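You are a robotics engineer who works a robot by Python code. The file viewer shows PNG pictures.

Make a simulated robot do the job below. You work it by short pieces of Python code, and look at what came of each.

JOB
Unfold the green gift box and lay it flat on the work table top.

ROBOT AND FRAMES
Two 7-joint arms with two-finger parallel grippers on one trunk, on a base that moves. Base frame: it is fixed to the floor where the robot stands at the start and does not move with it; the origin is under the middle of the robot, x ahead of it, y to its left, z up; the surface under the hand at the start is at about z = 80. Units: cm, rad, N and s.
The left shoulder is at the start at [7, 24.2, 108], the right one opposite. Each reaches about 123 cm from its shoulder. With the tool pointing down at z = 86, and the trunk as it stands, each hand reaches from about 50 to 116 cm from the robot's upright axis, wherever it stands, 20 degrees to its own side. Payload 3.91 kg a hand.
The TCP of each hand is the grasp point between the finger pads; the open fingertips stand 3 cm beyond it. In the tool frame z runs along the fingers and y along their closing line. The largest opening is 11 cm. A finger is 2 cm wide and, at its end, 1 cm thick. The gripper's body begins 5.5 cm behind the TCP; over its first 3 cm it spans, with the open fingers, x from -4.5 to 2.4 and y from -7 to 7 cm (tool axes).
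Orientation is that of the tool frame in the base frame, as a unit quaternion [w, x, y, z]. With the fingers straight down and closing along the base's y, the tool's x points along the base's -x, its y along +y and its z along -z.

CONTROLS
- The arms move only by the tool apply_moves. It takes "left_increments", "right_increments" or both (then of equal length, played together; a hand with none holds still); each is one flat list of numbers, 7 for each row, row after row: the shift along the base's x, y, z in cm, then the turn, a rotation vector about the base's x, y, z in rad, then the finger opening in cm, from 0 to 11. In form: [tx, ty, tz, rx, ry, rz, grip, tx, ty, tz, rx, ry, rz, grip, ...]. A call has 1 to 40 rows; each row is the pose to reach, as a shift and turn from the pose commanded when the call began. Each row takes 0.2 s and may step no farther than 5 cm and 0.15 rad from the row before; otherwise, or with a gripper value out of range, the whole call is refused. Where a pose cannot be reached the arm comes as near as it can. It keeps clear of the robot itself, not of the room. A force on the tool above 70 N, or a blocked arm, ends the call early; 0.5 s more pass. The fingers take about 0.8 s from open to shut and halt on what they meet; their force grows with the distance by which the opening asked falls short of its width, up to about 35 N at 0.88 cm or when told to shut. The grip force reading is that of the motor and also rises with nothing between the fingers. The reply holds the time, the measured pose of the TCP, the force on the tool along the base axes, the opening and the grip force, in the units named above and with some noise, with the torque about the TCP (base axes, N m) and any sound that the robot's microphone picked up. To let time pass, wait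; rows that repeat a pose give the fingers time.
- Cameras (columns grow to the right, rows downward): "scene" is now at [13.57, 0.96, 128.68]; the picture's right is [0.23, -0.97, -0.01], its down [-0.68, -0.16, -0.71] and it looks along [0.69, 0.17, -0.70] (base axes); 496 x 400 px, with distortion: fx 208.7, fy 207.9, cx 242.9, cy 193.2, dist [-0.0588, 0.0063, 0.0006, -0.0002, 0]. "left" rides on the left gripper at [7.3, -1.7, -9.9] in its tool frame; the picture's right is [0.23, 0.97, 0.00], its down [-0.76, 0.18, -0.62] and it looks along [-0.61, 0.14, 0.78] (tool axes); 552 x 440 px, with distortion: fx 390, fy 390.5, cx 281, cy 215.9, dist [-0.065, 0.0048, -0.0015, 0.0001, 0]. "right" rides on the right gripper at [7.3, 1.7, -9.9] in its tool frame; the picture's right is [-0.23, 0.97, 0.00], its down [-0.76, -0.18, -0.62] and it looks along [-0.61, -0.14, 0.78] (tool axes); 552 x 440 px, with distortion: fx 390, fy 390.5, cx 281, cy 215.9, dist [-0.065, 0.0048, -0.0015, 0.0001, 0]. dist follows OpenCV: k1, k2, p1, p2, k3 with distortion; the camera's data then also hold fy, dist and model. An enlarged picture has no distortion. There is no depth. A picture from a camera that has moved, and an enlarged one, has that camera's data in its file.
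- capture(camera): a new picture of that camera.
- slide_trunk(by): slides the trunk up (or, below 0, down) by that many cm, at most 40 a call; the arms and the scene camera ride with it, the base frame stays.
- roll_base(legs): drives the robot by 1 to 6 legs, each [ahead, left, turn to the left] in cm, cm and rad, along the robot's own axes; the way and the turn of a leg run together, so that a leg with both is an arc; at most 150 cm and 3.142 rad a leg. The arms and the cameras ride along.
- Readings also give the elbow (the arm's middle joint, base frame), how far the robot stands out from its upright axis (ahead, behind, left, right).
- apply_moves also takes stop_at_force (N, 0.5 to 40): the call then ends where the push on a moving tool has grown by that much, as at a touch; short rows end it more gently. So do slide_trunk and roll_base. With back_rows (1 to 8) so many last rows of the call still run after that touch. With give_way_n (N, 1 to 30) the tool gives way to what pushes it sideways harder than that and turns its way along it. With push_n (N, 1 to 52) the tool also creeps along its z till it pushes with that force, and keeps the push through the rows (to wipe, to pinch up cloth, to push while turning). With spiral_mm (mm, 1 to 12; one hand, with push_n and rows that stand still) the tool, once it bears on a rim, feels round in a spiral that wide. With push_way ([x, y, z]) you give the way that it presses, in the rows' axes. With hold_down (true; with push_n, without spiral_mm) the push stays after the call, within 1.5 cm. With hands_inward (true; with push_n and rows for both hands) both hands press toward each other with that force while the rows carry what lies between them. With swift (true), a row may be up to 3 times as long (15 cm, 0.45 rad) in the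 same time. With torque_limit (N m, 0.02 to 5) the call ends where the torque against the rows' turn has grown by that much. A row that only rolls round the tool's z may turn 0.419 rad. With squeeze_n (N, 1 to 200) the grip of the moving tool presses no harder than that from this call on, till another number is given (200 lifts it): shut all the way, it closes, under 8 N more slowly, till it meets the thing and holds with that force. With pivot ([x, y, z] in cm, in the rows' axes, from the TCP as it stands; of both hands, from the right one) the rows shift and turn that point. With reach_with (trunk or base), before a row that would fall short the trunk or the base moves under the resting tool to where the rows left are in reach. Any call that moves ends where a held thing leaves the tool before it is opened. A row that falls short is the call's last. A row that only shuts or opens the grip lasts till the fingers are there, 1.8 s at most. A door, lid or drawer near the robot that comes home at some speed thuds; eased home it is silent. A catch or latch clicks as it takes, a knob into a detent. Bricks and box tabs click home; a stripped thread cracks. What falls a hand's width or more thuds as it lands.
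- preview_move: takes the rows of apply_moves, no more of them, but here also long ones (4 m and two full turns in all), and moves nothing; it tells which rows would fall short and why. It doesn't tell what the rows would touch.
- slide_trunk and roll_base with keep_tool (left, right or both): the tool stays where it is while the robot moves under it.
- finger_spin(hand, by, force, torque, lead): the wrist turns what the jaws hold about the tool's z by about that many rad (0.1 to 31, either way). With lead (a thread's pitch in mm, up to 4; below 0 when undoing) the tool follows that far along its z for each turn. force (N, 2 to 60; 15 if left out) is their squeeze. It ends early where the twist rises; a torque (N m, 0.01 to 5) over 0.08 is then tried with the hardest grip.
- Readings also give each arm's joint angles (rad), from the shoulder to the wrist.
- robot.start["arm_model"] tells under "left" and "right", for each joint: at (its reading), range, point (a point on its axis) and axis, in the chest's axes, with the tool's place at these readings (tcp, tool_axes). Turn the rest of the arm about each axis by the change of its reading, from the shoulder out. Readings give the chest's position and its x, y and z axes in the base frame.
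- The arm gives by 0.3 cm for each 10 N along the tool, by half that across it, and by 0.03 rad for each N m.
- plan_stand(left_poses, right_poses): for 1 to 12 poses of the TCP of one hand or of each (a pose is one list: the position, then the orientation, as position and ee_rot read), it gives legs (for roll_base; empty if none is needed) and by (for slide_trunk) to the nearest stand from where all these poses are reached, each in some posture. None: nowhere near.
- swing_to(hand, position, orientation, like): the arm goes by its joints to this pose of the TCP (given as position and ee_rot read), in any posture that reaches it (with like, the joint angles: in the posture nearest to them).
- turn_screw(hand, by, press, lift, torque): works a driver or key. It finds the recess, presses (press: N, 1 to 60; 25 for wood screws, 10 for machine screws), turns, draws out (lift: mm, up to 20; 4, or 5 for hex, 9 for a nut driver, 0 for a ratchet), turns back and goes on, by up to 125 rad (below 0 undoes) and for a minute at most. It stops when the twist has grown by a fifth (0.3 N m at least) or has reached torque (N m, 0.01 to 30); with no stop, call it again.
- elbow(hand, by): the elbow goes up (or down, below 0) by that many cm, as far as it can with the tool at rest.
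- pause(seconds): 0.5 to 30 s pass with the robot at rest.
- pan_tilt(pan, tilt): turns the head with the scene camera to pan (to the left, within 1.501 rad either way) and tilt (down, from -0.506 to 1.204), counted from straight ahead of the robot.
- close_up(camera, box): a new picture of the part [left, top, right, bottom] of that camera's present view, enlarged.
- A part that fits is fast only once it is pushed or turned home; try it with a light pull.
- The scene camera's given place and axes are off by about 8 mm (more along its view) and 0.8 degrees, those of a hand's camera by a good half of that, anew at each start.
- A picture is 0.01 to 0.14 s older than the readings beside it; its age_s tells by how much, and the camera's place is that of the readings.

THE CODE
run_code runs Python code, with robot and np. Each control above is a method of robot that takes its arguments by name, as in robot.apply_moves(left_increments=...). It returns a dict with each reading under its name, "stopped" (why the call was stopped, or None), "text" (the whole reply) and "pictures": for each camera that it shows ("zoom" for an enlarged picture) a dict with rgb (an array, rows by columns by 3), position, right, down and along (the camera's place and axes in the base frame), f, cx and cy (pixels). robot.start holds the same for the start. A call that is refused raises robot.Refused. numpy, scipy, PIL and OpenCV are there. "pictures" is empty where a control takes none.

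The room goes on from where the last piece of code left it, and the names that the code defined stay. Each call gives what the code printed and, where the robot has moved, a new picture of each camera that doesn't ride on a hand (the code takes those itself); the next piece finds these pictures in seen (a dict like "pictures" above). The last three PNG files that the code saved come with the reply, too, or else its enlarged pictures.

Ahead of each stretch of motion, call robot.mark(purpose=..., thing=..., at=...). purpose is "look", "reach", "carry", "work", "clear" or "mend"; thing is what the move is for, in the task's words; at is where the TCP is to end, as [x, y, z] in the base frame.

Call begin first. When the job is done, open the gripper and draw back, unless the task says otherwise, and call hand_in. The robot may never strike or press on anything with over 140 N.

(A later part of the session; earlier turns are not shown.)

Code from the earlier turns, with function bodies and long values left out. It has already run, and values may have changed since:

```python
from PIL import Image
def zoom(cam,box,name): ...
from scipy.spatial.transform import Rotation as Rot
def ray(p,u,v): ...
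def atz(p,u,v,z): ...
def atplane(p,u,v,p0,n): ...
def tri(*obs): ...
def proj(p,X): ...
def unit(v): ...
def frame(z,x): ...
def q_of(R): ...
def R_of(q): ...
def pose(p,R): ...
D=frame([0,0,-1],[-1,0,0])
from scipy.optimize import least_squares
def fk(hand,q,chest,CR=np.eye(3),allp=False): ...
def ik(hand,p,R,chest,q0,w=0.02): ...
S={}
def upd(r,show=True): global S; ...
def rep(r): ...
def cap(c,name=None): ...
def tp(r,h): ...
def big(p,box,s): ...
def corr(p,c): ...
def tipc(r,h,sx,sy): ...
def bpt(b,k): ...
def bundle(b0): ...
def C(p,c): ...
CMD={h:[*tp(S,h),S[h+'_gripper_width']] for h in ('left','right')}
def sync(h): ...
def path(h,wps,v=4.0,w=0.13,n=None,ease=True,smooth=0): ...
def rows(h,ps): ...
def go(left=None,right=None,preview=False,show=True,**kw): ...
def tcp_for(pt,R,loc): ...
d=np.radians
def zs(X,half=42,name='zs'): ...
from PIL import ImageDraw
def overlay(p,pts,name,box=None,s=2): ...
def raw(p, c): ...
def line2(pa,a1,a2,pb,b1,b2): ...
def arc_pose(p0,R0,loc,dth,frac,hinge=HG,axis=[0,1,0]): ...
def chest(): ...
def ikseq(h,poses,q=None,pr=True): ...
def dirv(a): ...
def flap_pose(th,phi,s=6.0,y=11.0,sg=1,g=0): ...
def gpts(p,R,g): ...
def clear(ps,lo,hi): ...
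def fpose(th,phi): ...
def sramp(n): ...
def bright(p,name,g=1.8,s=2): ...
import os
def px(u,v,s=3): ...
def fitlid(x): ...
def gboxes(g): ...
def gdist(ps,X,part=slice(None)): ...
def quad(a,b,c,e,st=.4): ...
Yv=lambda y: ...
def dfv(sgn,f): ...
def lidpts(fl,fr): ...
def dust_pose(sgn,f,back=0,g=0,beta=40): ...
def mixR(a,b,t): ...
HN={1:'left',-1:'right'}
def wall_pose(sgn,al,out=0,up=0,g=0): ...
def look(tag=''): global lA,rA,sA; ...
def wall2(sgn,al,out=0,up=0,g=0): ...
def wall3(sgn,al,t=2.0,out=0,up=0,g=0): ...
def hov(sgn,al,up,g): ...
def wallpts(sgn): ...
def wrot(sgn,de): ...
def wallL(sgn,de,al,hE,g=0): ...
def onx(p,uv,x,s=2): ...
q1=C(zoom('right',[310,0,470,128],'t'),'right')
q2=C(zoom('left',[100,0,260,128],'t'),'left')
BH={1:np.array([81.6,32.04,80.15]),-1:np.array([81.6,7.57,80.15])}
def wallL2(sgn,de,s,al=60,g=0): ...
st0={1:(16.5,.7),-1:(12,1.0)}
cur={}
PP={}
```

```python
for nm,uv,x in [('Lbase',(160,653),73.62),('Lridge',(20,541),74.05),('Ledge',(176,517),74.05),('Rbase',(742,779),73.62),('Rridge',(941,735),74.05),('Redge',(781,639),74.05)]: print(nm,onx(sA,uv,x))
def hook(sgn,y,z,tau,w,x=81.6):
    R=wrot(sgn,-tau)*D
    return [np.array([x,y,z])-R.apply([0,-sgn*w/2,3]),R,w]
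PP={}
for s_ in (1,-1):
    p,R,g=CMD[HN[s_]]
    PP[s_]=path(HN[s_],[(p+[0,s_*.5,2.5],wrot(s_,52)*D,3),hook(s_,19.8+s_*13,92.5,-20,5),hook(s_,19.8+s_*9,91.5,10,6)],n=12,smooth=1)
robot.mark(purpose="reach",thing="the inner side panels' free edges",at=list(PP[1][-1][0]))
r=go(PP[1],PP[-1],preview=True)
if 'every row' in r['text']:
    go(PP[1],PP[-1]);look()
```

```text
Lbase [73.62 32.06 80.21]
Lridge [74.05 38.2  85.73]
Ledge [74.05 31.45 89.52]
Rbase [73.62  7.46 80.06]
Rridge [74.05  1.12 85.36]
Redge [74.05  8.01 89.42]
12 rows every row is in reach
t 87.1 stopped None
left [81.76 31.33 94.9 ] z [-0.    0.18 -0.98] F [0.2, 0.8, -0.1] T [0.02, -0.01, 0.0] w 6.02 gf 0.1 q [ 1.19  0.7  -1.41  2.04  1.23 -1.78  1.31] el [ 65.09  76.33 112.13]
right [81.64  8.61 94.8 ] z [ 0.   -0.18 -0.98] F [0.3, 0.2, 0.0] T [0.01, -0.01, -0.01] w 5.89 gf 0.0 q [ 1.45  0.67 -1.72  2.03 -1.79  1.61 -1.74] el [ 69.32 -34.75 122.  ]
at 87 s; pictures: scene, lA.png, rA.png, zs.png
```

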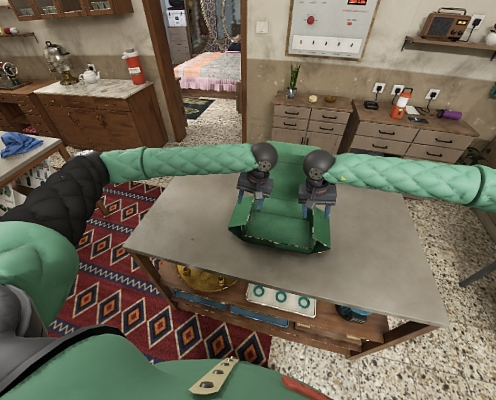

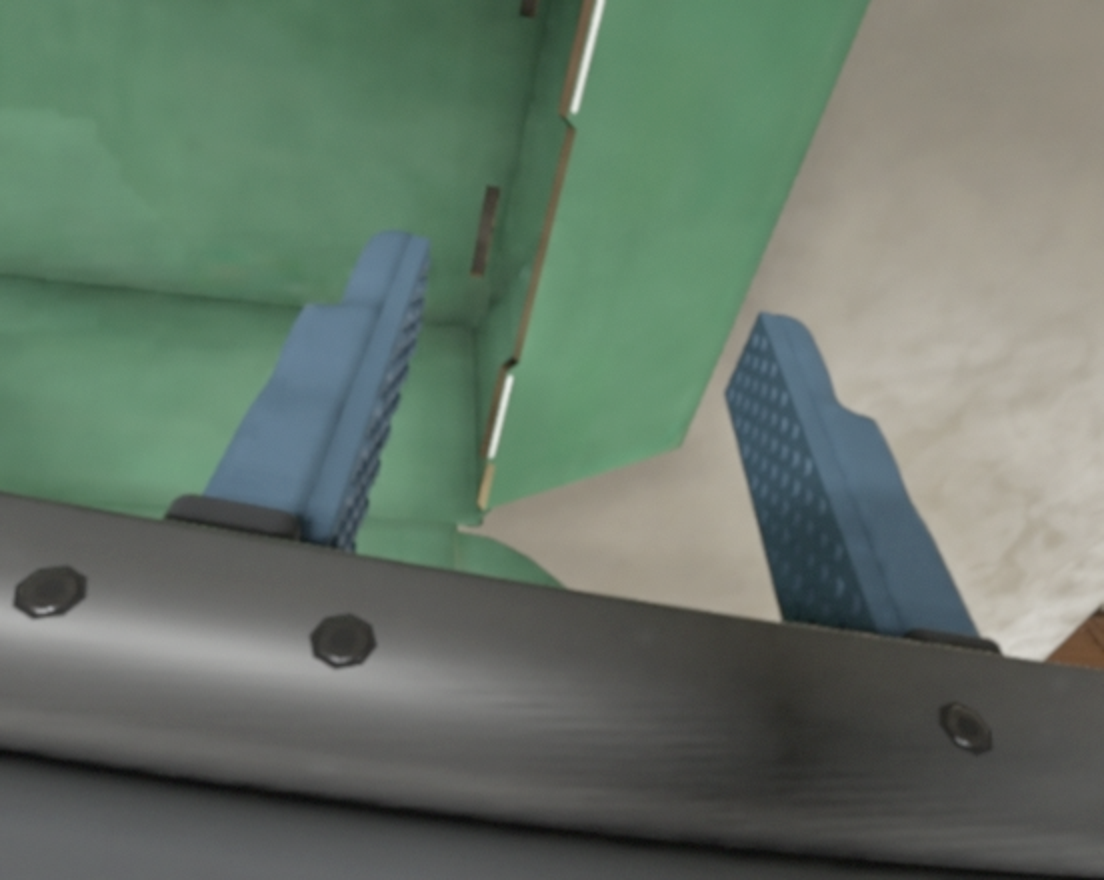

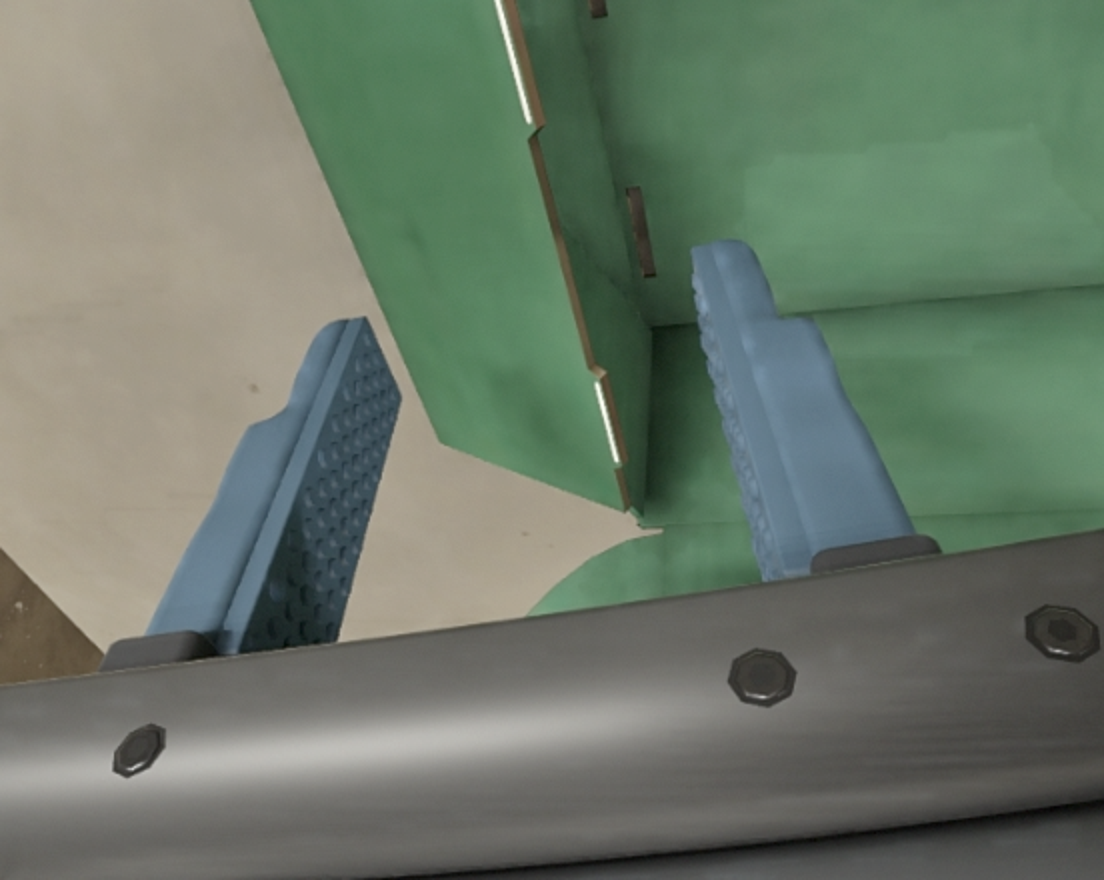

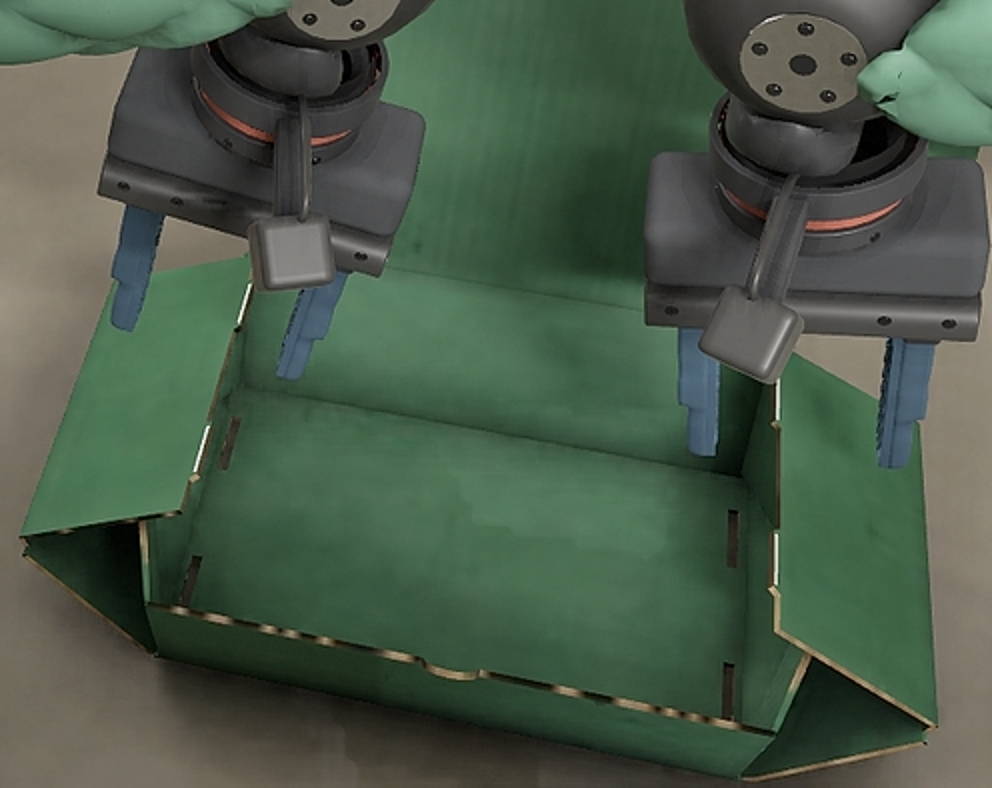

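```python
def at_x(L_,x): X,dr=L_;return X+dr*(x-X[0])/dr[0]
P2=lambda u,v:px(u,v,2)
for nm,a,b,p,c,e in [('Ledge',(180,512),(247,256),lA,(576,130),(490,508)),('Lridge',(22,536),(113,280),lA,(868,0),(682,447)),('Redge',(781,628),(781,430),rA,(528,140),(623,510)),('Rridge',(937,724),(920,425),rA,(249,0),(440,441))]:
    L_=line2(sA,P2(*a),P2(*b),p,P2(*c),P2(*e));print(nm,at_x(L_,74.05),at_x(L_,81.6),at_x(L_,89))
for nm,uv,x in [('Lbase',(154,655),73.62),('Lridge',(22,536),74.05),('Ledge',(182,513),74.05),('Rbase',(741,779),73.62),('Rridge',(937,724),74.05),('Redge',(778,629),74.05)]: print(nm,onx(sA,uv,x))
print('rear corners',tri((sA,*P2(247,256)),(lA,*P2(490,508))),tri((sA,*P2(920,425)),(rA,*P2(440,441))))
print('front wall top L',atplane(sA,*P2(150,604),[0,31.9,0],[0,1,0]),'R',atplane(sA,*P2(775,732),[0,7.75,0],[0,1,0]))
print('back wall top',atplane(lA,*P2(480,525),[0,32,0],[0,1,0]),atplane(rA,*P2(640,527),[0,7.8,0],[0,1,0]))
```

```text
Ledge [74.05 31.35 89.24] [81.6  31.71 88.3 ] [89.   32.07 87.37]
Lridge [74.05 37.97 86.24] [81.6  38.08 86.19] [89.   38.18 86.14]
Redge [74.05  8.01 88.9 ] [81.6   8.27 89.78] [89.    8.53 90.64]
Rridge [74.05  1.65 86.18] [81.6   1.58 85.94] [89.   1.5 85.7]
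Lbase [73.62 32.27 80.07]
Lridge [74.05 37.98 86.21]
Ledge [74.05 31.15 89.95]
Rbase [73.62  7.63 80.17]
Rridge [74.05  1.64 86.13]
Redge [74.05  8.38 90.09]
rear corners (array([91.2 , 32.1 , 87.48]), [0.1, 0.1]) (array([89.33,  1.58, 85.88]), [0.05, 0.05])
front wall top L [71.75 31.9  86.71] R [71.75  7.75 86.87]
back wall top [92.49 32.   87.12] [92.38  7.8  86.99]
at 87 s; pictures: none, as the robot has not moved
```

```python
BH={1:np.array([81.9,32.27,80.15]),-1:np.array([81.9,7.6,80.15])}
def edge2(de,pa,L=7.75,r=8.15): return r*np.array([np.sin(d(de)),np.cos(d(de))])+L*np.array([-np.sin(d(pa)),-np.cos(d(pa))])
def W3(sgn,v): return BH[sgn]+[0,sgn*v[0],v[1]]
def hookp(sgn,de,pa,tau,w,gap=0,eng=2.5):
    R=wrot(sgn,-tau)*D
    return [W3(sgn,edge2(de,pa))-R.apply([0,sgn*(-w/2+.14+gap),3-eng]),R,w]
def pinchp(sgn,de,pa,g=0,eng=2.5,pitch=0):
    R=wrot(sgn,pa-180)*D*Rot.from_rotvec([0,-d(pitch),0])
    return [W3(sgn,edge2(de,pa,7.75-eng+3)),R,g]
print(W3(1,edge2(44,119.5)),W3(-1,edge2(45,119.5)))
for pitch in (0,15,-15):
    PP={s_:[hookp(s_,44.5,119.5,10,5,.7)]+[hookp(s_,44.5+6*t,119.5+58*t,10-8*t,5-2.5*t) for t in np.linspace(.2,1,5)]+[pinchp(s_,50-12*t,180+70*t,pitch=pitch) for t in np.linspace(0,1,8)] for s_ in (1,-1)}
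    print(PP[-1][-1][1].as_matrix()[:,2]);go(PP[1],PP[-1],preview=True)
    ikseq('right',PP[-1][6::2]+[PP[-1][-1]])
```

```text
[81.9  31.19 89.83] [81.9   8.58 89.73]
[ 0.    0.94 -0.34]
14 rows every row is in reach
[81.9   1.36 93.64] [ 1.4   0.87 -1.68  2.07 -1.78  1.41 -1.92] 0.0 0.0 el [ 61.71 -43.65 121.18] wr [ 81.9    1.35 112.64]
[81.9  -1.14 93.51] [ 1.31  1.03 -1.59  2.07 -1.63  1.12 -2.13] 0.0 0.0 el [ 54.83 -48.91 119.74] wr [ 81.9   -7.64 111.36]
[81.9  -3.28 92.42] [ 1.16  1.13 -1.49  2.02 -1.32  0.87 -2.48] 0.0 0.0 el [ 49.14 -51.84 117.51] wr [ 81.9  -15.49 106.97]
[81.9  -4.75 90.54] [ 0.91  1.15 -1.31  1.92 -0.88  0.78 -2.95] 0.0 0.0 el [ 45.15 -52.56 113.16] wr [ 81.9  -21.21 100.05]
[81.9  -5.17 89.39] [ 0.41  1.01 -0.72  1.86 -0.94  0.97 -2.97] 0.0 0.0 el [ 39.53 -49.19 100.96] wr [ 81.9  -23.02  95.9 ]
[ 0.26  0.91 -0.33]
14 rows every row is in reach
[81.9   1.36 93.64] [ 1.4   0.91 -1.71  2.18 -2.08  1.34 -1.79] 0.0 0.0 el [ 60.29 -44.94 121.18] wr [ 76.99   1.35 112.  ]
[81.9  -1.14 93.51] [ 1.32  1.07 -1.65  2.17 -1.96  0.97 -1.92] 0.0 0.0 el [ 52.95 -50.25 120.45] wr [ 76.99  -7.42 110.75]
[81.9  -3.28 92.42] [ 1.21  1.18 -1.6   2.12 -1.66  0.62 -2.2 ] 0.0 0.0 el [ 47.15 -53.17 119.32] wr [ 76.98 -15.08 106.48]
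[81.9  -4.75 90.54] [ 0.85  1.21 -1.3   2.02 -1.03  0.47 -2.83] 0.0 0.0 el [ 42.31 -53.87 113.85] wr [ 76.98 -20.64  99.73]
[81.9  -5.17 89.39] [ 0.38  1.1  -0.78  1.97 -0.95  0.61 -2.97] 0.0 0.0 el [ 37.16 -51.58 103.99] wr [ 76.99 -22.41  95.68]
[-0.26  0.91 -0.33]
14 rows every row is in reach
[81.9   1.36 93.64] [ 1.38  0.83 -1.64  1.96 -1.54  1.53 -2.02] 0.0 0.0 el [ 63.17 -42.01 120.14] wr [ 86.82   1.35 111.99]
[81.9  -1.14 93.51] [ 1.28  0.97 -1.54  1.95 -1.38  1.31 -2.27] 0.0 0.0 el [ 57.09 -46.99 118.28] wr [ 86.82  -7.42 110.75]
[81.9  -3.28 92.42] [ 1.13  1.06 -1.44  1.9  -1.13  1.14 -2.6 ] 0.0 0.0 el [ 51.97 -49.81 115.68] wr [ 86.82 -15.08 106.48]
[81.9  -4.75 90.54] [ 0.91  1.08 -1.27  1.81 -0.83  1.1  -2.97] 0.0 0.0 el [ 48.26 -50.44 111.17] wr [ 86.82 -20.65  99.72]
[81.9  -5.17 89.39] [ 0.48  0.93 -0.72  1.76 -0.92  1.29 -2.97] 0.0 0.0 el [ 43.03 -46.47  98.82] wr [ 86.82 -22.41  95.67]
at 87 s; pictures: scene
```

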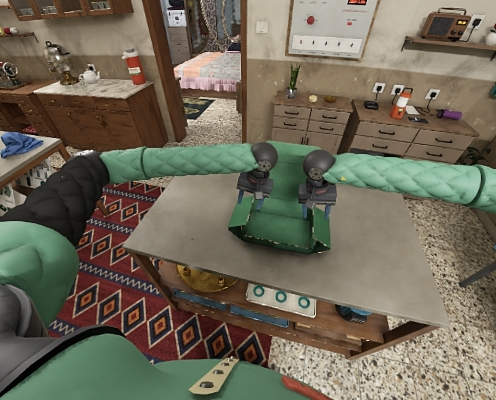

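```python
PP={}
for s_ in (1,-1):
    a=hookp(s_,44.5,119.5,10,5,.9)
    PP[s_]=path(HN[s_],[a],n=3)+[hookp(s_,44.5,119.5,10,5,.1)]+[hookp(s_,44.5+5*t,119.5+58.5*t,10-10*t,5-2.5*t) for t in sramp(10)]
robot.mark(purpose="work",thing="raise both inner side panels",at=list(PP[1][-1][0]))
go(PP[1],PP[-1]);look()
```

```text
t 90.6 stopped None
left [81.89 39.37 93.65] z [-0.  0. -1.] F [-0.2, -0.7, 0.4] T [-0.02, 0.0, 0.02] w 2.56 gf 0.8 q [ 1.1   0.89 -1.34  2.06  1.26 -1.58  1.14] el [ 57.94  84.24 112.65]
right [81.75  0.78 93.61] z [ 0. -0. -1.] F [0.0, 1.0, 0.1] T [-0.01, -0.02, 0.02] w 2.61 gf 0.1 q [ 1.39  0.87 -1.68  2.07 -1.8   1.43 -1.91] el [ 62.15 -43.09 121.43]
at 91 s; pictures: scene, lA.png, rA.png, zs.png
```

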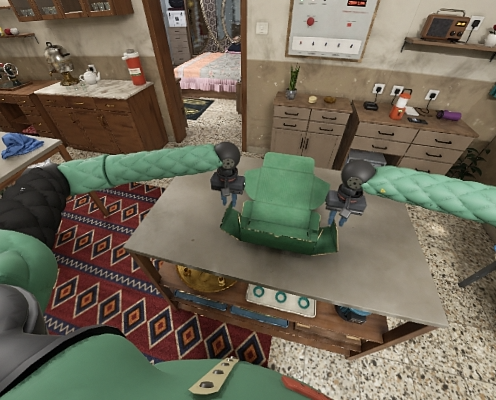

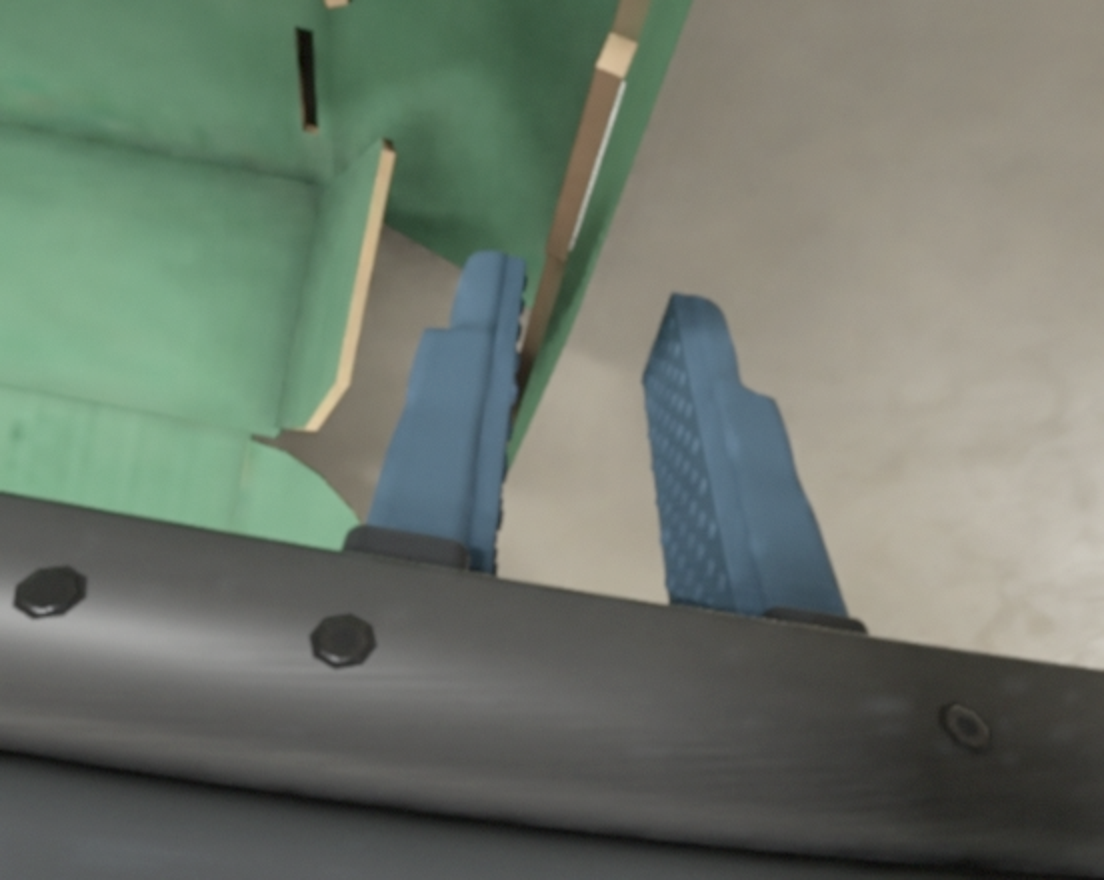

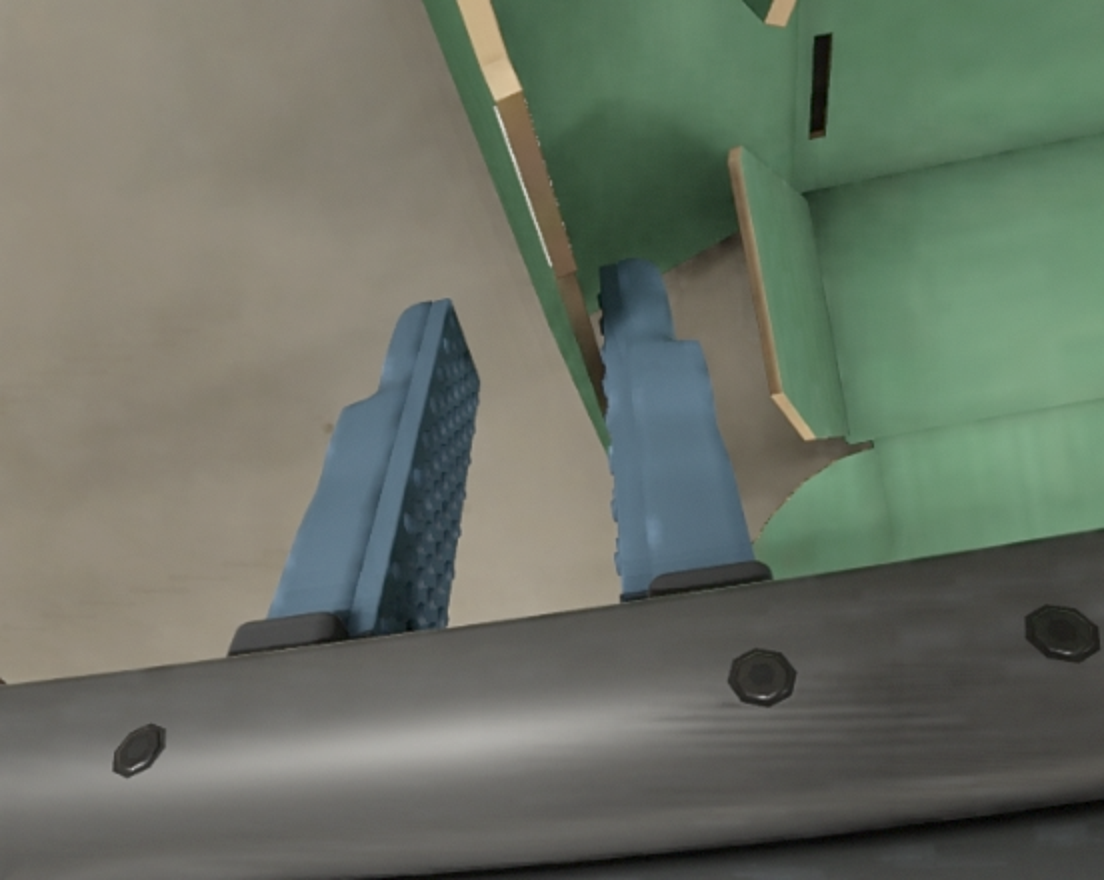

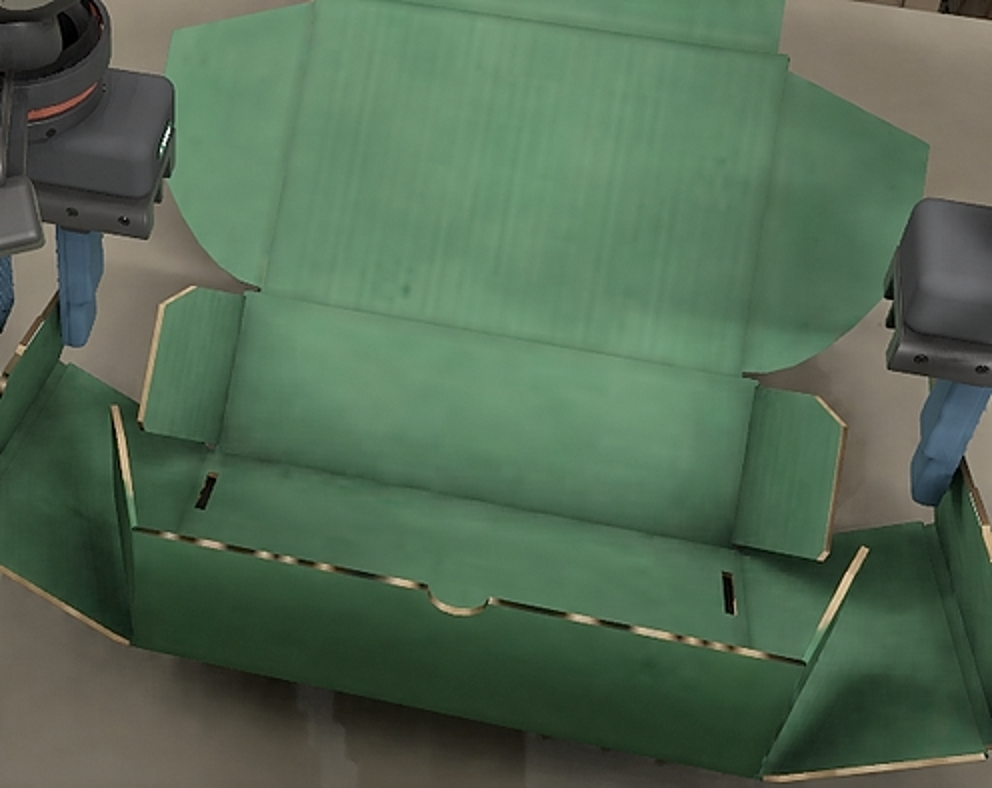

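```python
sB=zs([86,20,88],75,'zs');bright(sB,'zs',1.2,3)
def pair(p,uvL,uvR,W,s=2):
    """two points on a line along y, W apart"""
    o,a=ray(p,*px(*uvL,s));_,b=ray(p,*px(*uvR,s))
    def f(t): A=o+t[0]*a;B_=o+t[1]*b;return [np.linalg.norm(A-B_)-W,A[2]-B_[2]]
    t=least_squares(f,[80,80]).x;return o+t[0]*a,o+t[1]*b
print('front bottom',pair(sA,(130,644),(763,778),24.62))
print('front top',pair(sA,(135,527),(806,662),24.15))
print('back bottom',pair(sA,(222,452),(735,546),24.15))
print('back top',pair(sA,(245,292),(757,381),24.15))
print('slot rear L',tri((sA,*P2(212,473)),(lA,*P2(311,129))),'R',tri((sA,*P2(727,572)),(rA,*P2(818,137))))
print('back top L',tri((sA,*P2(245,292)),(lA,*P2(280,431))),'R',tri((sA,*P2(757,381)),(rA,*P2(849,443))))
print('back bot L',tri((sA,*P2(222,452)),(lA,*P2(318,184))),'R',tri((sA,*P2(735,546)),(rA,*P2(805,193))))
```

```text
front bottom (array([70.33, 32.4 , 85.72]), array([70.38,  7.78, 85.72]))
front top (array([70.55, 32.12, 93.31]), array([70.57,  7.97, 93.31]))
back bottom (array([85.84, 31.99, 79.18]), array([86.11,  7.84, 79.18]))
back top (array([91.6 , 32.24, 84.45]), array([91.67,  8.09, 84.45]))
slot rear L (array([82.96, 31.8 , 81.27]), [0.08, 0.08]) R (array([83.32,  8.41, 80.72]), [0.06, 0.06])
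back top L (array([90.9 , 32.11, 85.16]), [0.03, 0.03]) R (array([91.54,  8.11, 84.54]), [0.03, 0.03])
back bot L (array([85.01, 31.8 , 80.29]), [0.03, 0.03]) R (array([85.07,  8.04, 80.41]), [0.07, 0.07])
at 91 s; pictures: zs.png
```

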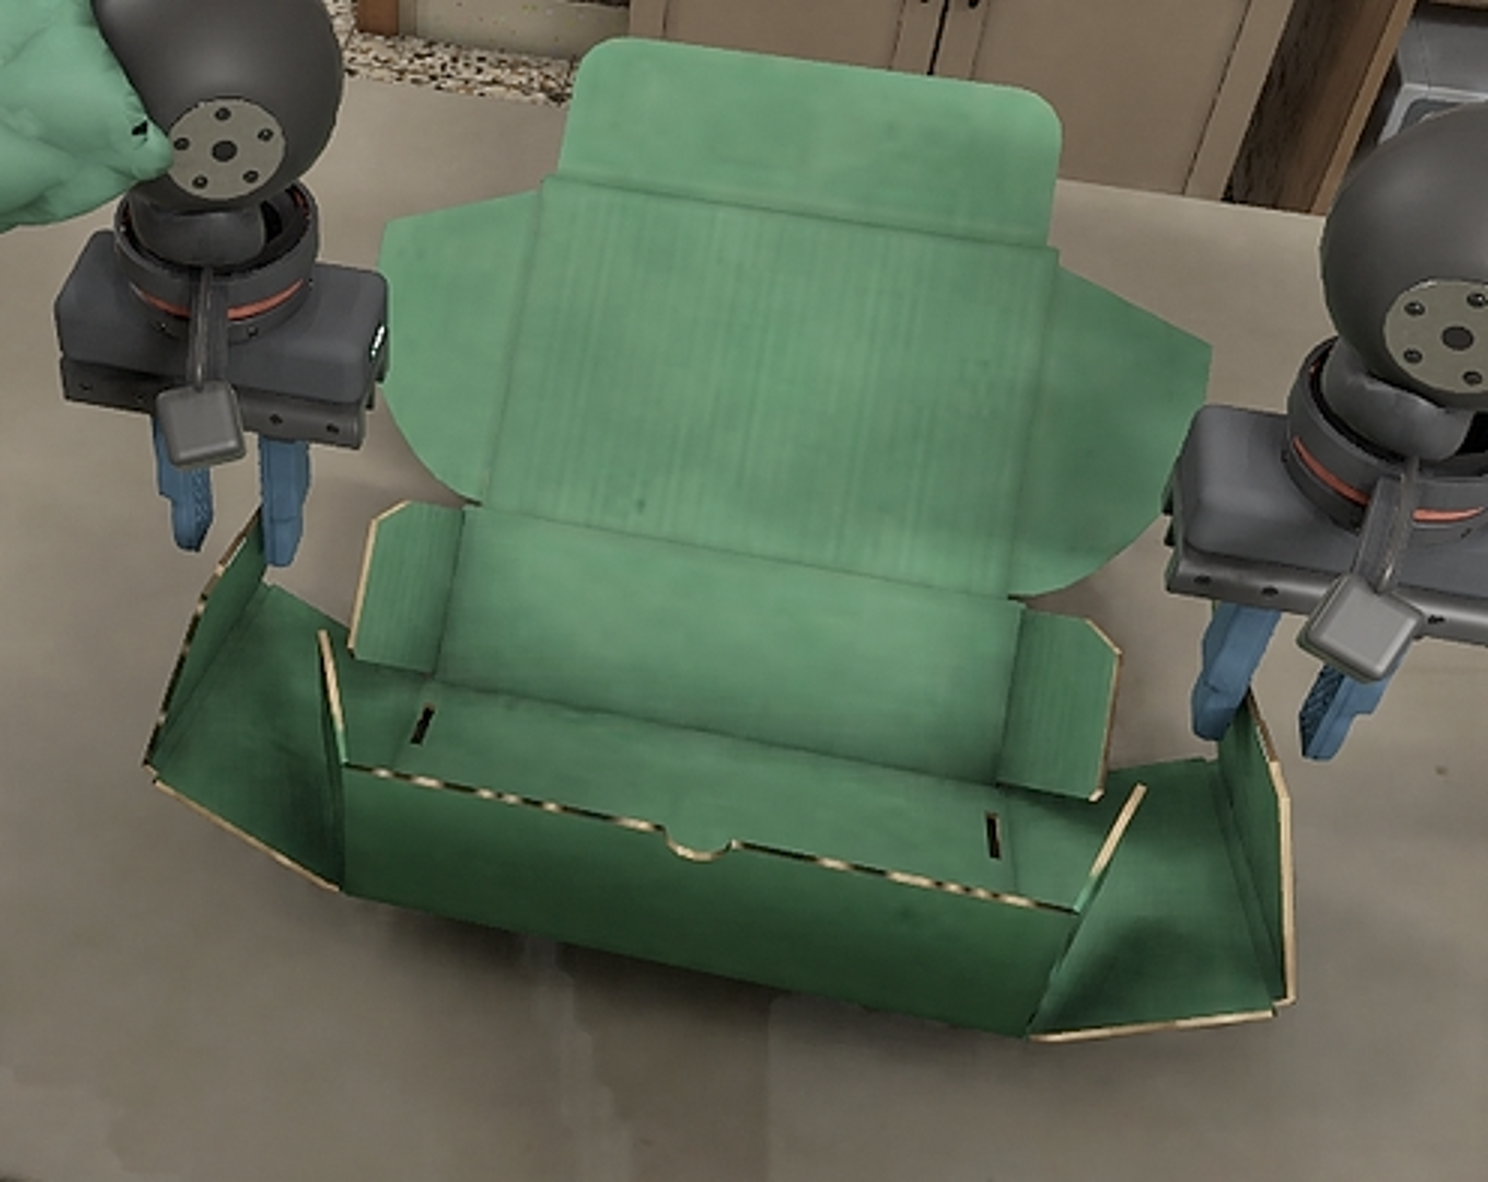

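```python
GEO=dict(a=7.82,b=12.31,H=7.55,S=.6,I=7.3,Lid=15.5,T=7.0,E=7.45,Du=6.9,wf=12.05,wl=11.15)
NAMES=['x','y','z','rx','ry','rz','front','back','lid','tuck','dustL','dustR','sideL','s1L','s2L','sideR','s1R','s2R','eFL','eFR','eBL','eBR']
def T_(R=None,t=(0,0,0)):
    M=np.eye(4);M[:3,3]=t
    if R is not None: M[:3,:3]=R.as_matrix()
    return M
def child(Mp,org,yaw,fold):
    # child frame: +x away from the hinge, y along the hinge, z the inner face; fold lifts it toward +z
    return Mp@T_(Rot.from_rotvec([0,0,d(yaw)])*Rot.from_rotvec([0,-d(fold),0]),org)
def frames(q,G=GEO):
    F={};F['base']=T_(Rot.from_euler('xyz',[q['rx'],q['ry'],q['rz']],degrees=True),[q['x'],q['y'],q['z']])
    F['front']=child(F['base'],[-G['a'],0,0],180,q['front']);F['back']=child(F['base'],[G['a'],0,0],0,q['back'])
    F['lid']=child(F['back'],[G['H'],0,0],0,q['lid']);F['tuck']=child(F['lid'],[G['Lid'],0,0],0,q['tuck'])
    for n,s in (('L',1),('R',-1)):
        F['dust'+n]=child(F['lid'],[0,s*G['wl'],0],90*s,q['dust'+n])
        F['side'+n]=child(F['base'],[0,s*G['b'],0],90*s,q['side'+n]);F['strip'+n]=child(F['side'+n],[G['H'],0,0],0,q['s1'+n]);F['in'+n]=child(F['strip'+n],[G['S'],0,0],0,q['s2'+n])
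        F['eB'+n]=child(F['back'],[0,s*G['wf'],0],90*s,q['eB'+n]);F['eF'+n]=child(F['front'],[0,-s*G['wf'],0],-90*s,q['eF'+n])
    return F
def outl(G=GEO):
    rc=lambda x0,x1,w:[(x0,-w),(x1,-w),(x1,w),(x0,w)]
    O={'base':rc(-G['a'],G['a'],G['b']),'front':rc(0,G['H'],G['wf']),'back':rc(0,G['H'],G['wf']),'lid':rc(0,G['Lid'],G['wl']),'tuck':[(0,-10.7),(5,-10.7),(G['T'],-8.9),(G['T'],8.9),(5,10.7),(0,10.7)]}
    for n,s in (('L',1),('R',-1)):
        O['dust'+n]=[(0,-s*.4),(2.3,-s*1.2),(4.1,-s*2.9),(G['Du'],-s*7.05),(G['Du'],-s*12.5),(0,-s*14.85)]
        O['side'+n]=rc(0,G['H'],7.96);O['strip'+n]=rc(0,G['S'],7.5);O['in'+n]=rc(0,G['I'],7.5)
        for k,sg in (('eB',-s),('eF',s)): O[k+n]=[(0,sg*.3),(G['E'],sg*.3),(G['E'],sg*6.0),(G['E']-1.3,sg*7.25),(0,sg*7.25)]
    return O
def wp(F,k,p): return (F[k]@np.array([p[0],p[1],p[2] if len(p)>2 else 0,1]))[:3]
def draw(q,p,name,s=2,g=1.2):
    F=frames(q);a=(255*(p['rgb']/255.)**(1/g)).astype(np.uint8)
    im=Image.fromarray(a).resize((a.shape[1]*s,a.shape[0]*s),Image.BICUBIC);dr=ImageDraw.Draw(im)
    for k,o in outl().items():
        X=np.array([wp(F,k,v) for v in o+o[:1]])
        X=np.vstack([np.linspace(X[i],X[i+1],8) for i in range(len(X)-1)])
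        c=(X-p['position'])@np.stack([p['right'],p['down'],p['along']],1);ok=(c[:,2]>1)&(np.hypot(c[:,0],c[:,1])<1.5*c[:,2])
        uv=(proj(p,X)+.5)*s
        for i in range(len(X)-1):
            if ok[i] and ok[i+1]: dr.line([tuple(uv[i]),tuple(uv[i+1])],fill=(255,0,0))
    im.save(name+'.png')
def fit(q0,obs,free,pri=None,pr=True):
    def f(x):
        q=dict(q0);q.update(zip(free,x));F=frames(q);res=[]
        for p,uv,k,loc in obs:
            X=wp(F,k,loc);res+=list((proj(p,X)[0]-uv)/p['f']*np.linalg.norm(X-p['position'])/.1)
        for k in free: res.append((q[k]-q0[k])/(pri or {}).get(k,60))
        return np.array(res)
    s=least_squares(f,[q0[k] for k in free],loss='soft_l1',f_scale=1.5);q=dict(q0);q.update(zip(free,map(float,s.x)))
    if pr: print({k:round(v,1) for k,v in q.items()});print('res mm',np.round(np.hypot(*s.fun[:2*len(obs)].reshape(-1,2).T),1))
    return q
Q=dict(zip(NAMES,[77.7,20,83,0,20,0,70,55,-6,-3,0,0,30,0,60,30,0,60,70,70,70,70]))
P3=lambda u,v:px(u,v,3)
G=GEO
obs=[(sB,P3(337,889),'sideL',(0,7.96)),(sB,P3(1031,1039),'sideR',(0,-7.96)),(sB,P3(155,781),'sideL',(7.55,7.96)),(sB,P3(1273,1014),'sideR',(7.55,-7.96)),
 (sB,P3(271,585),'sideL',(7.55,-7.96)),(sB,P3(1205,758),'sideR',(7.55,7.96)),
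 (sB,P3(148,763),'inL',(0,7.5)),(sB,P3(1293,1000),'inR',(0,-7.5)),(sB,P3(221,570),'inL',(7.3,7.5)),(sB,P3(1283,797),'inR',(7.3,-7.5)),
 (sB,P3(346,766),'front',(7.55,-12.05)),(sB,P3(1077,910),'front',(7.55,12.05)),(sB,P3(465,510),'back',(7.55,12.05)),(sB,P3(1023,602),'back',(7.55,-12.05)),
 (sB,P3(543,180),'lid',(15.5,11.2)),(sB,P3(1057,250),'lid',(15.5,-11.2)),(sB,P3(625,38),'tuck',(7,8.9)),(sB,P3(1010,88),'tuck',(7,-8.9)),
 (sB,P3(386,222),'dustL',(6.9,-12.5)),(sB,P3(1211,347),'dustR',(6.9,12.5)),(sB,P3(352,656),'eBL',(7.45,-.3)),(sB,P3(1095,799),'eBR',(7.45,.3)),
 (lA,P2(318,184),'back',(0,12.05)),(rA,P2(805,193),'back',(0,-12.05)),(lA,P2(280,431),'back',(7.55,12.05)),(rA,P2(849,443),'back',(7.55,-12.05))]
Q=fit(Q,obs,NAMES[:-4]+['eBL','eBR'])
draw(Q,sB,'m1',3);draw(Q,lA,'m2');draw(Q,rA,'m3')
F=frames(Q)
for k in ('inL','inR'): print([wp(F,k,v) for v in outl()[k]])
```

```text
{'x': 77.4, 'y': 20.1, 'z': 83.6, 'rx': -0.2, 'ry': 21.1, 'rz': -0.0, 'front': 68.5, 'back': 59.5, 'lid': -5.2, 'tuck': 4.2, 'dustL': -2.3, 'dustR': -5.9, 'sideL': 23.8, 's1L': 27.2, 's2L': 56.2, 'sideR': 22.4, 's1R': 14.6, 's2R': 68.3, 'eFL': 70, 'eFR': 70, 'eBL': 71.1, 'eBR': 72.1}
res mm [ 0.2  2.3  1.4  0.8  2.9  0.7  2.   1.8 12.1  3.6  2.2  1.   1.4  3.4  1.2  0.4  1.3  7.4  0.1  0.8  0.3  1.2  2.9  1.9  0.3  2.6]
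[array([85.66, 39.71, 84.11]), array([88.17, 37.58, 90.63]), array([74.18, 37.59, 96.02]), array([71.66, 39.71, 89.51])]
[array([71.63,  0.34, 89.41]), array([74.16,  2.29, 95.97]), array([88.15,  2.29, 90.58]), array([85.62,  0.34, 84.01])]
at 91 s; pictures: m1.png, m2.png, m3.png
```

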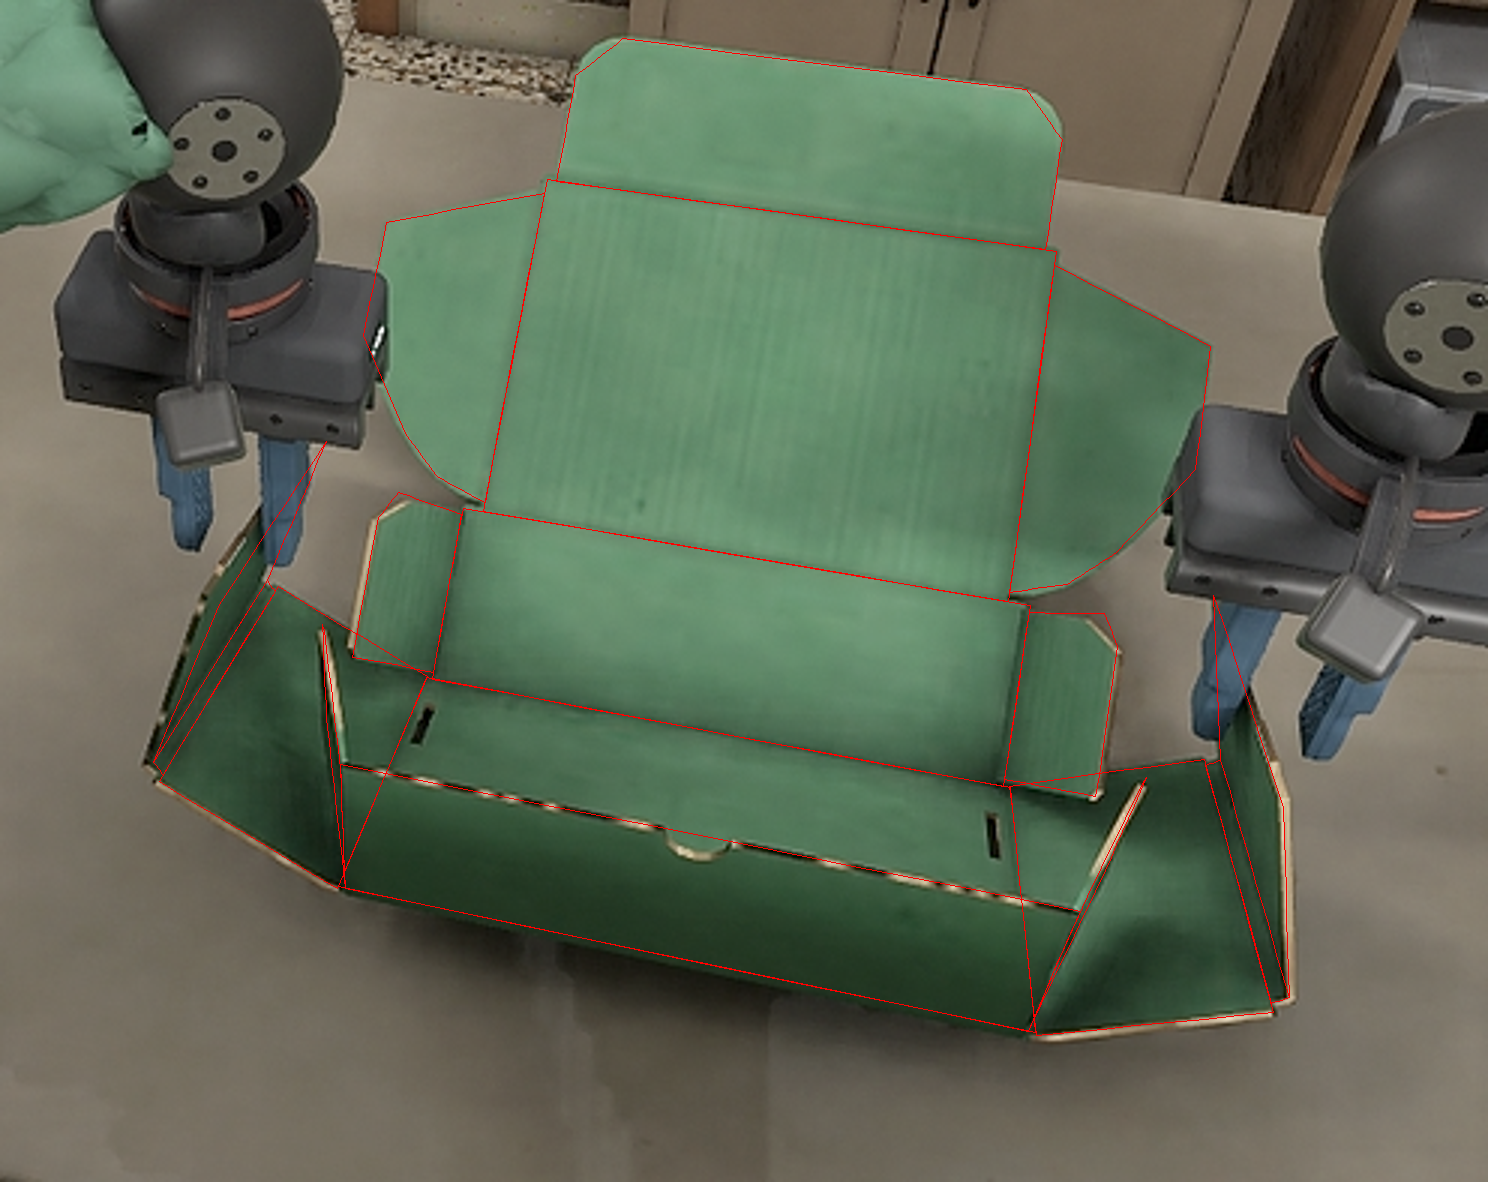

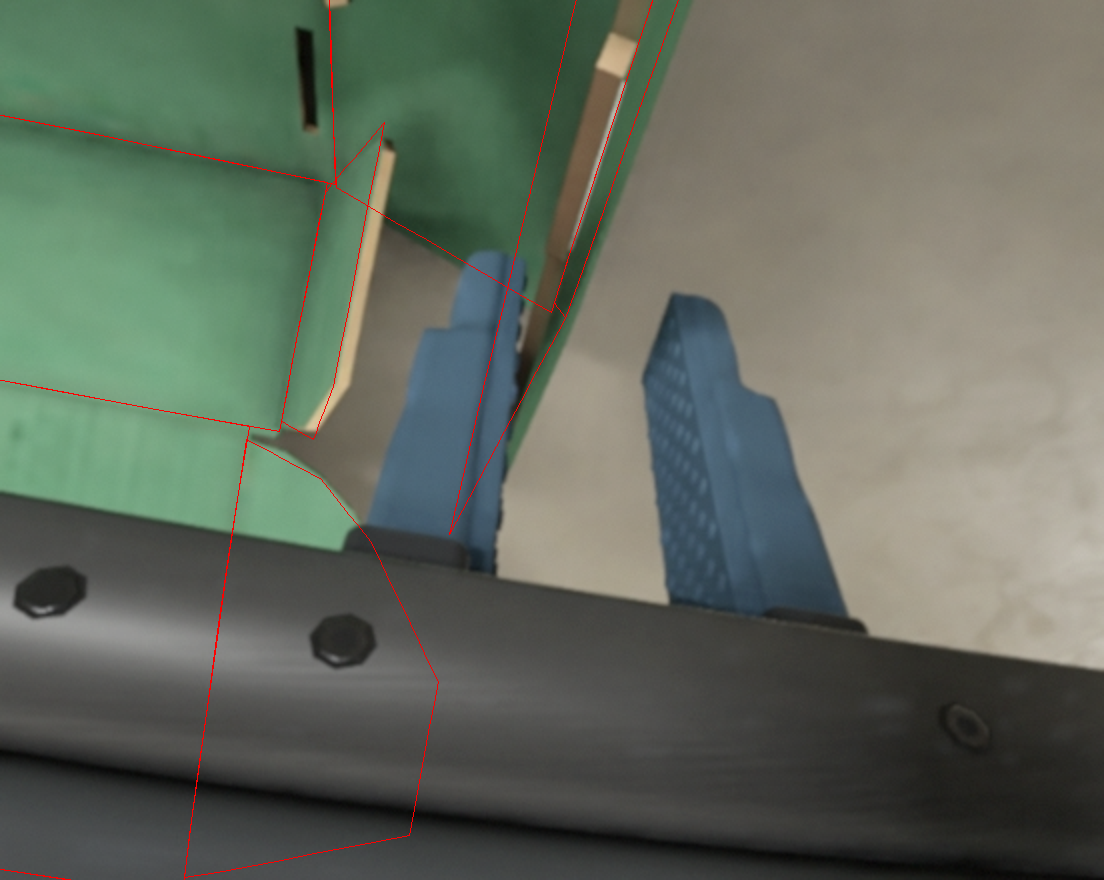

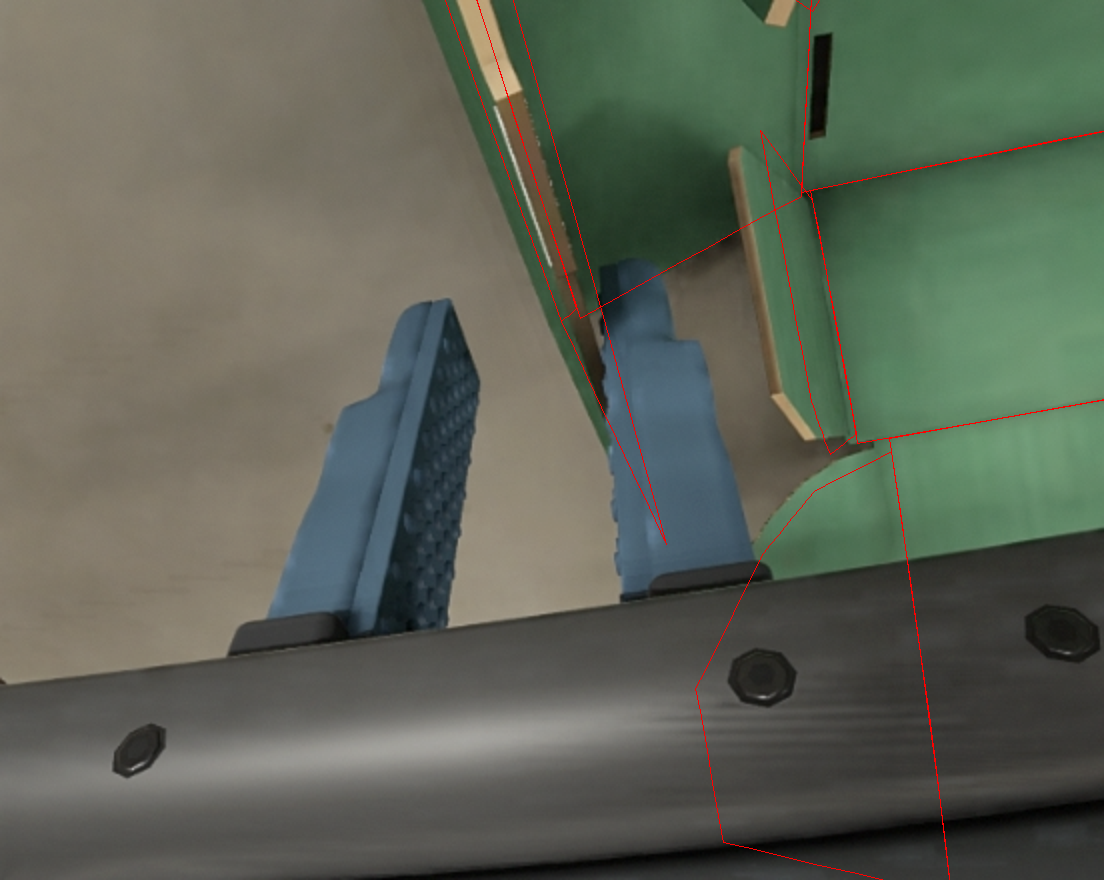

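```python
robot.mark(purpose="reach",thing="both inner side panels",at=list(CMD['left'][0]))
go([[CMD['left'][0]+[0,.1,0],D,0]],[[CMD['right'][0]+[0,-.2,0],D,0]],squeeze_n=15)
sB=zs([80,20,88],66,'zs');bright(sB,'zs',1.3,3);lA=C(cap('left'),'left');rA=C(cap('right'),'right');bright(lA,'lA',1.4);bright(rA,'rA',1.4)
```

```text
t 91.9 stopped None
left [81.89 39.65 93.67] z [ 0.01  0.01 -1.  ] F [1.3, 7.9, 3.6] T [0.73, -0.19, -0.16] w 0.33 gf 26.4 q [ 1.1   0.9  -1.34  2.07  1.25 -1.58  1.13] el [ 57.41  84.24 112.95]
right [81.8   0.41 93.75] z [ 0.   -0.02 -1.  ] F [-0.2, -8.7, 3.6] T [-0.77, -0.23, 0.19] w 0.29 gf 28.2 q [ 1.4   0.87 -1.68  2.07 -1.8   1.43 -1.92] el [ 61.98 -43.16 121.58]
at 92 s; pictures: scene, zs.png, lA.png, rA.png
```

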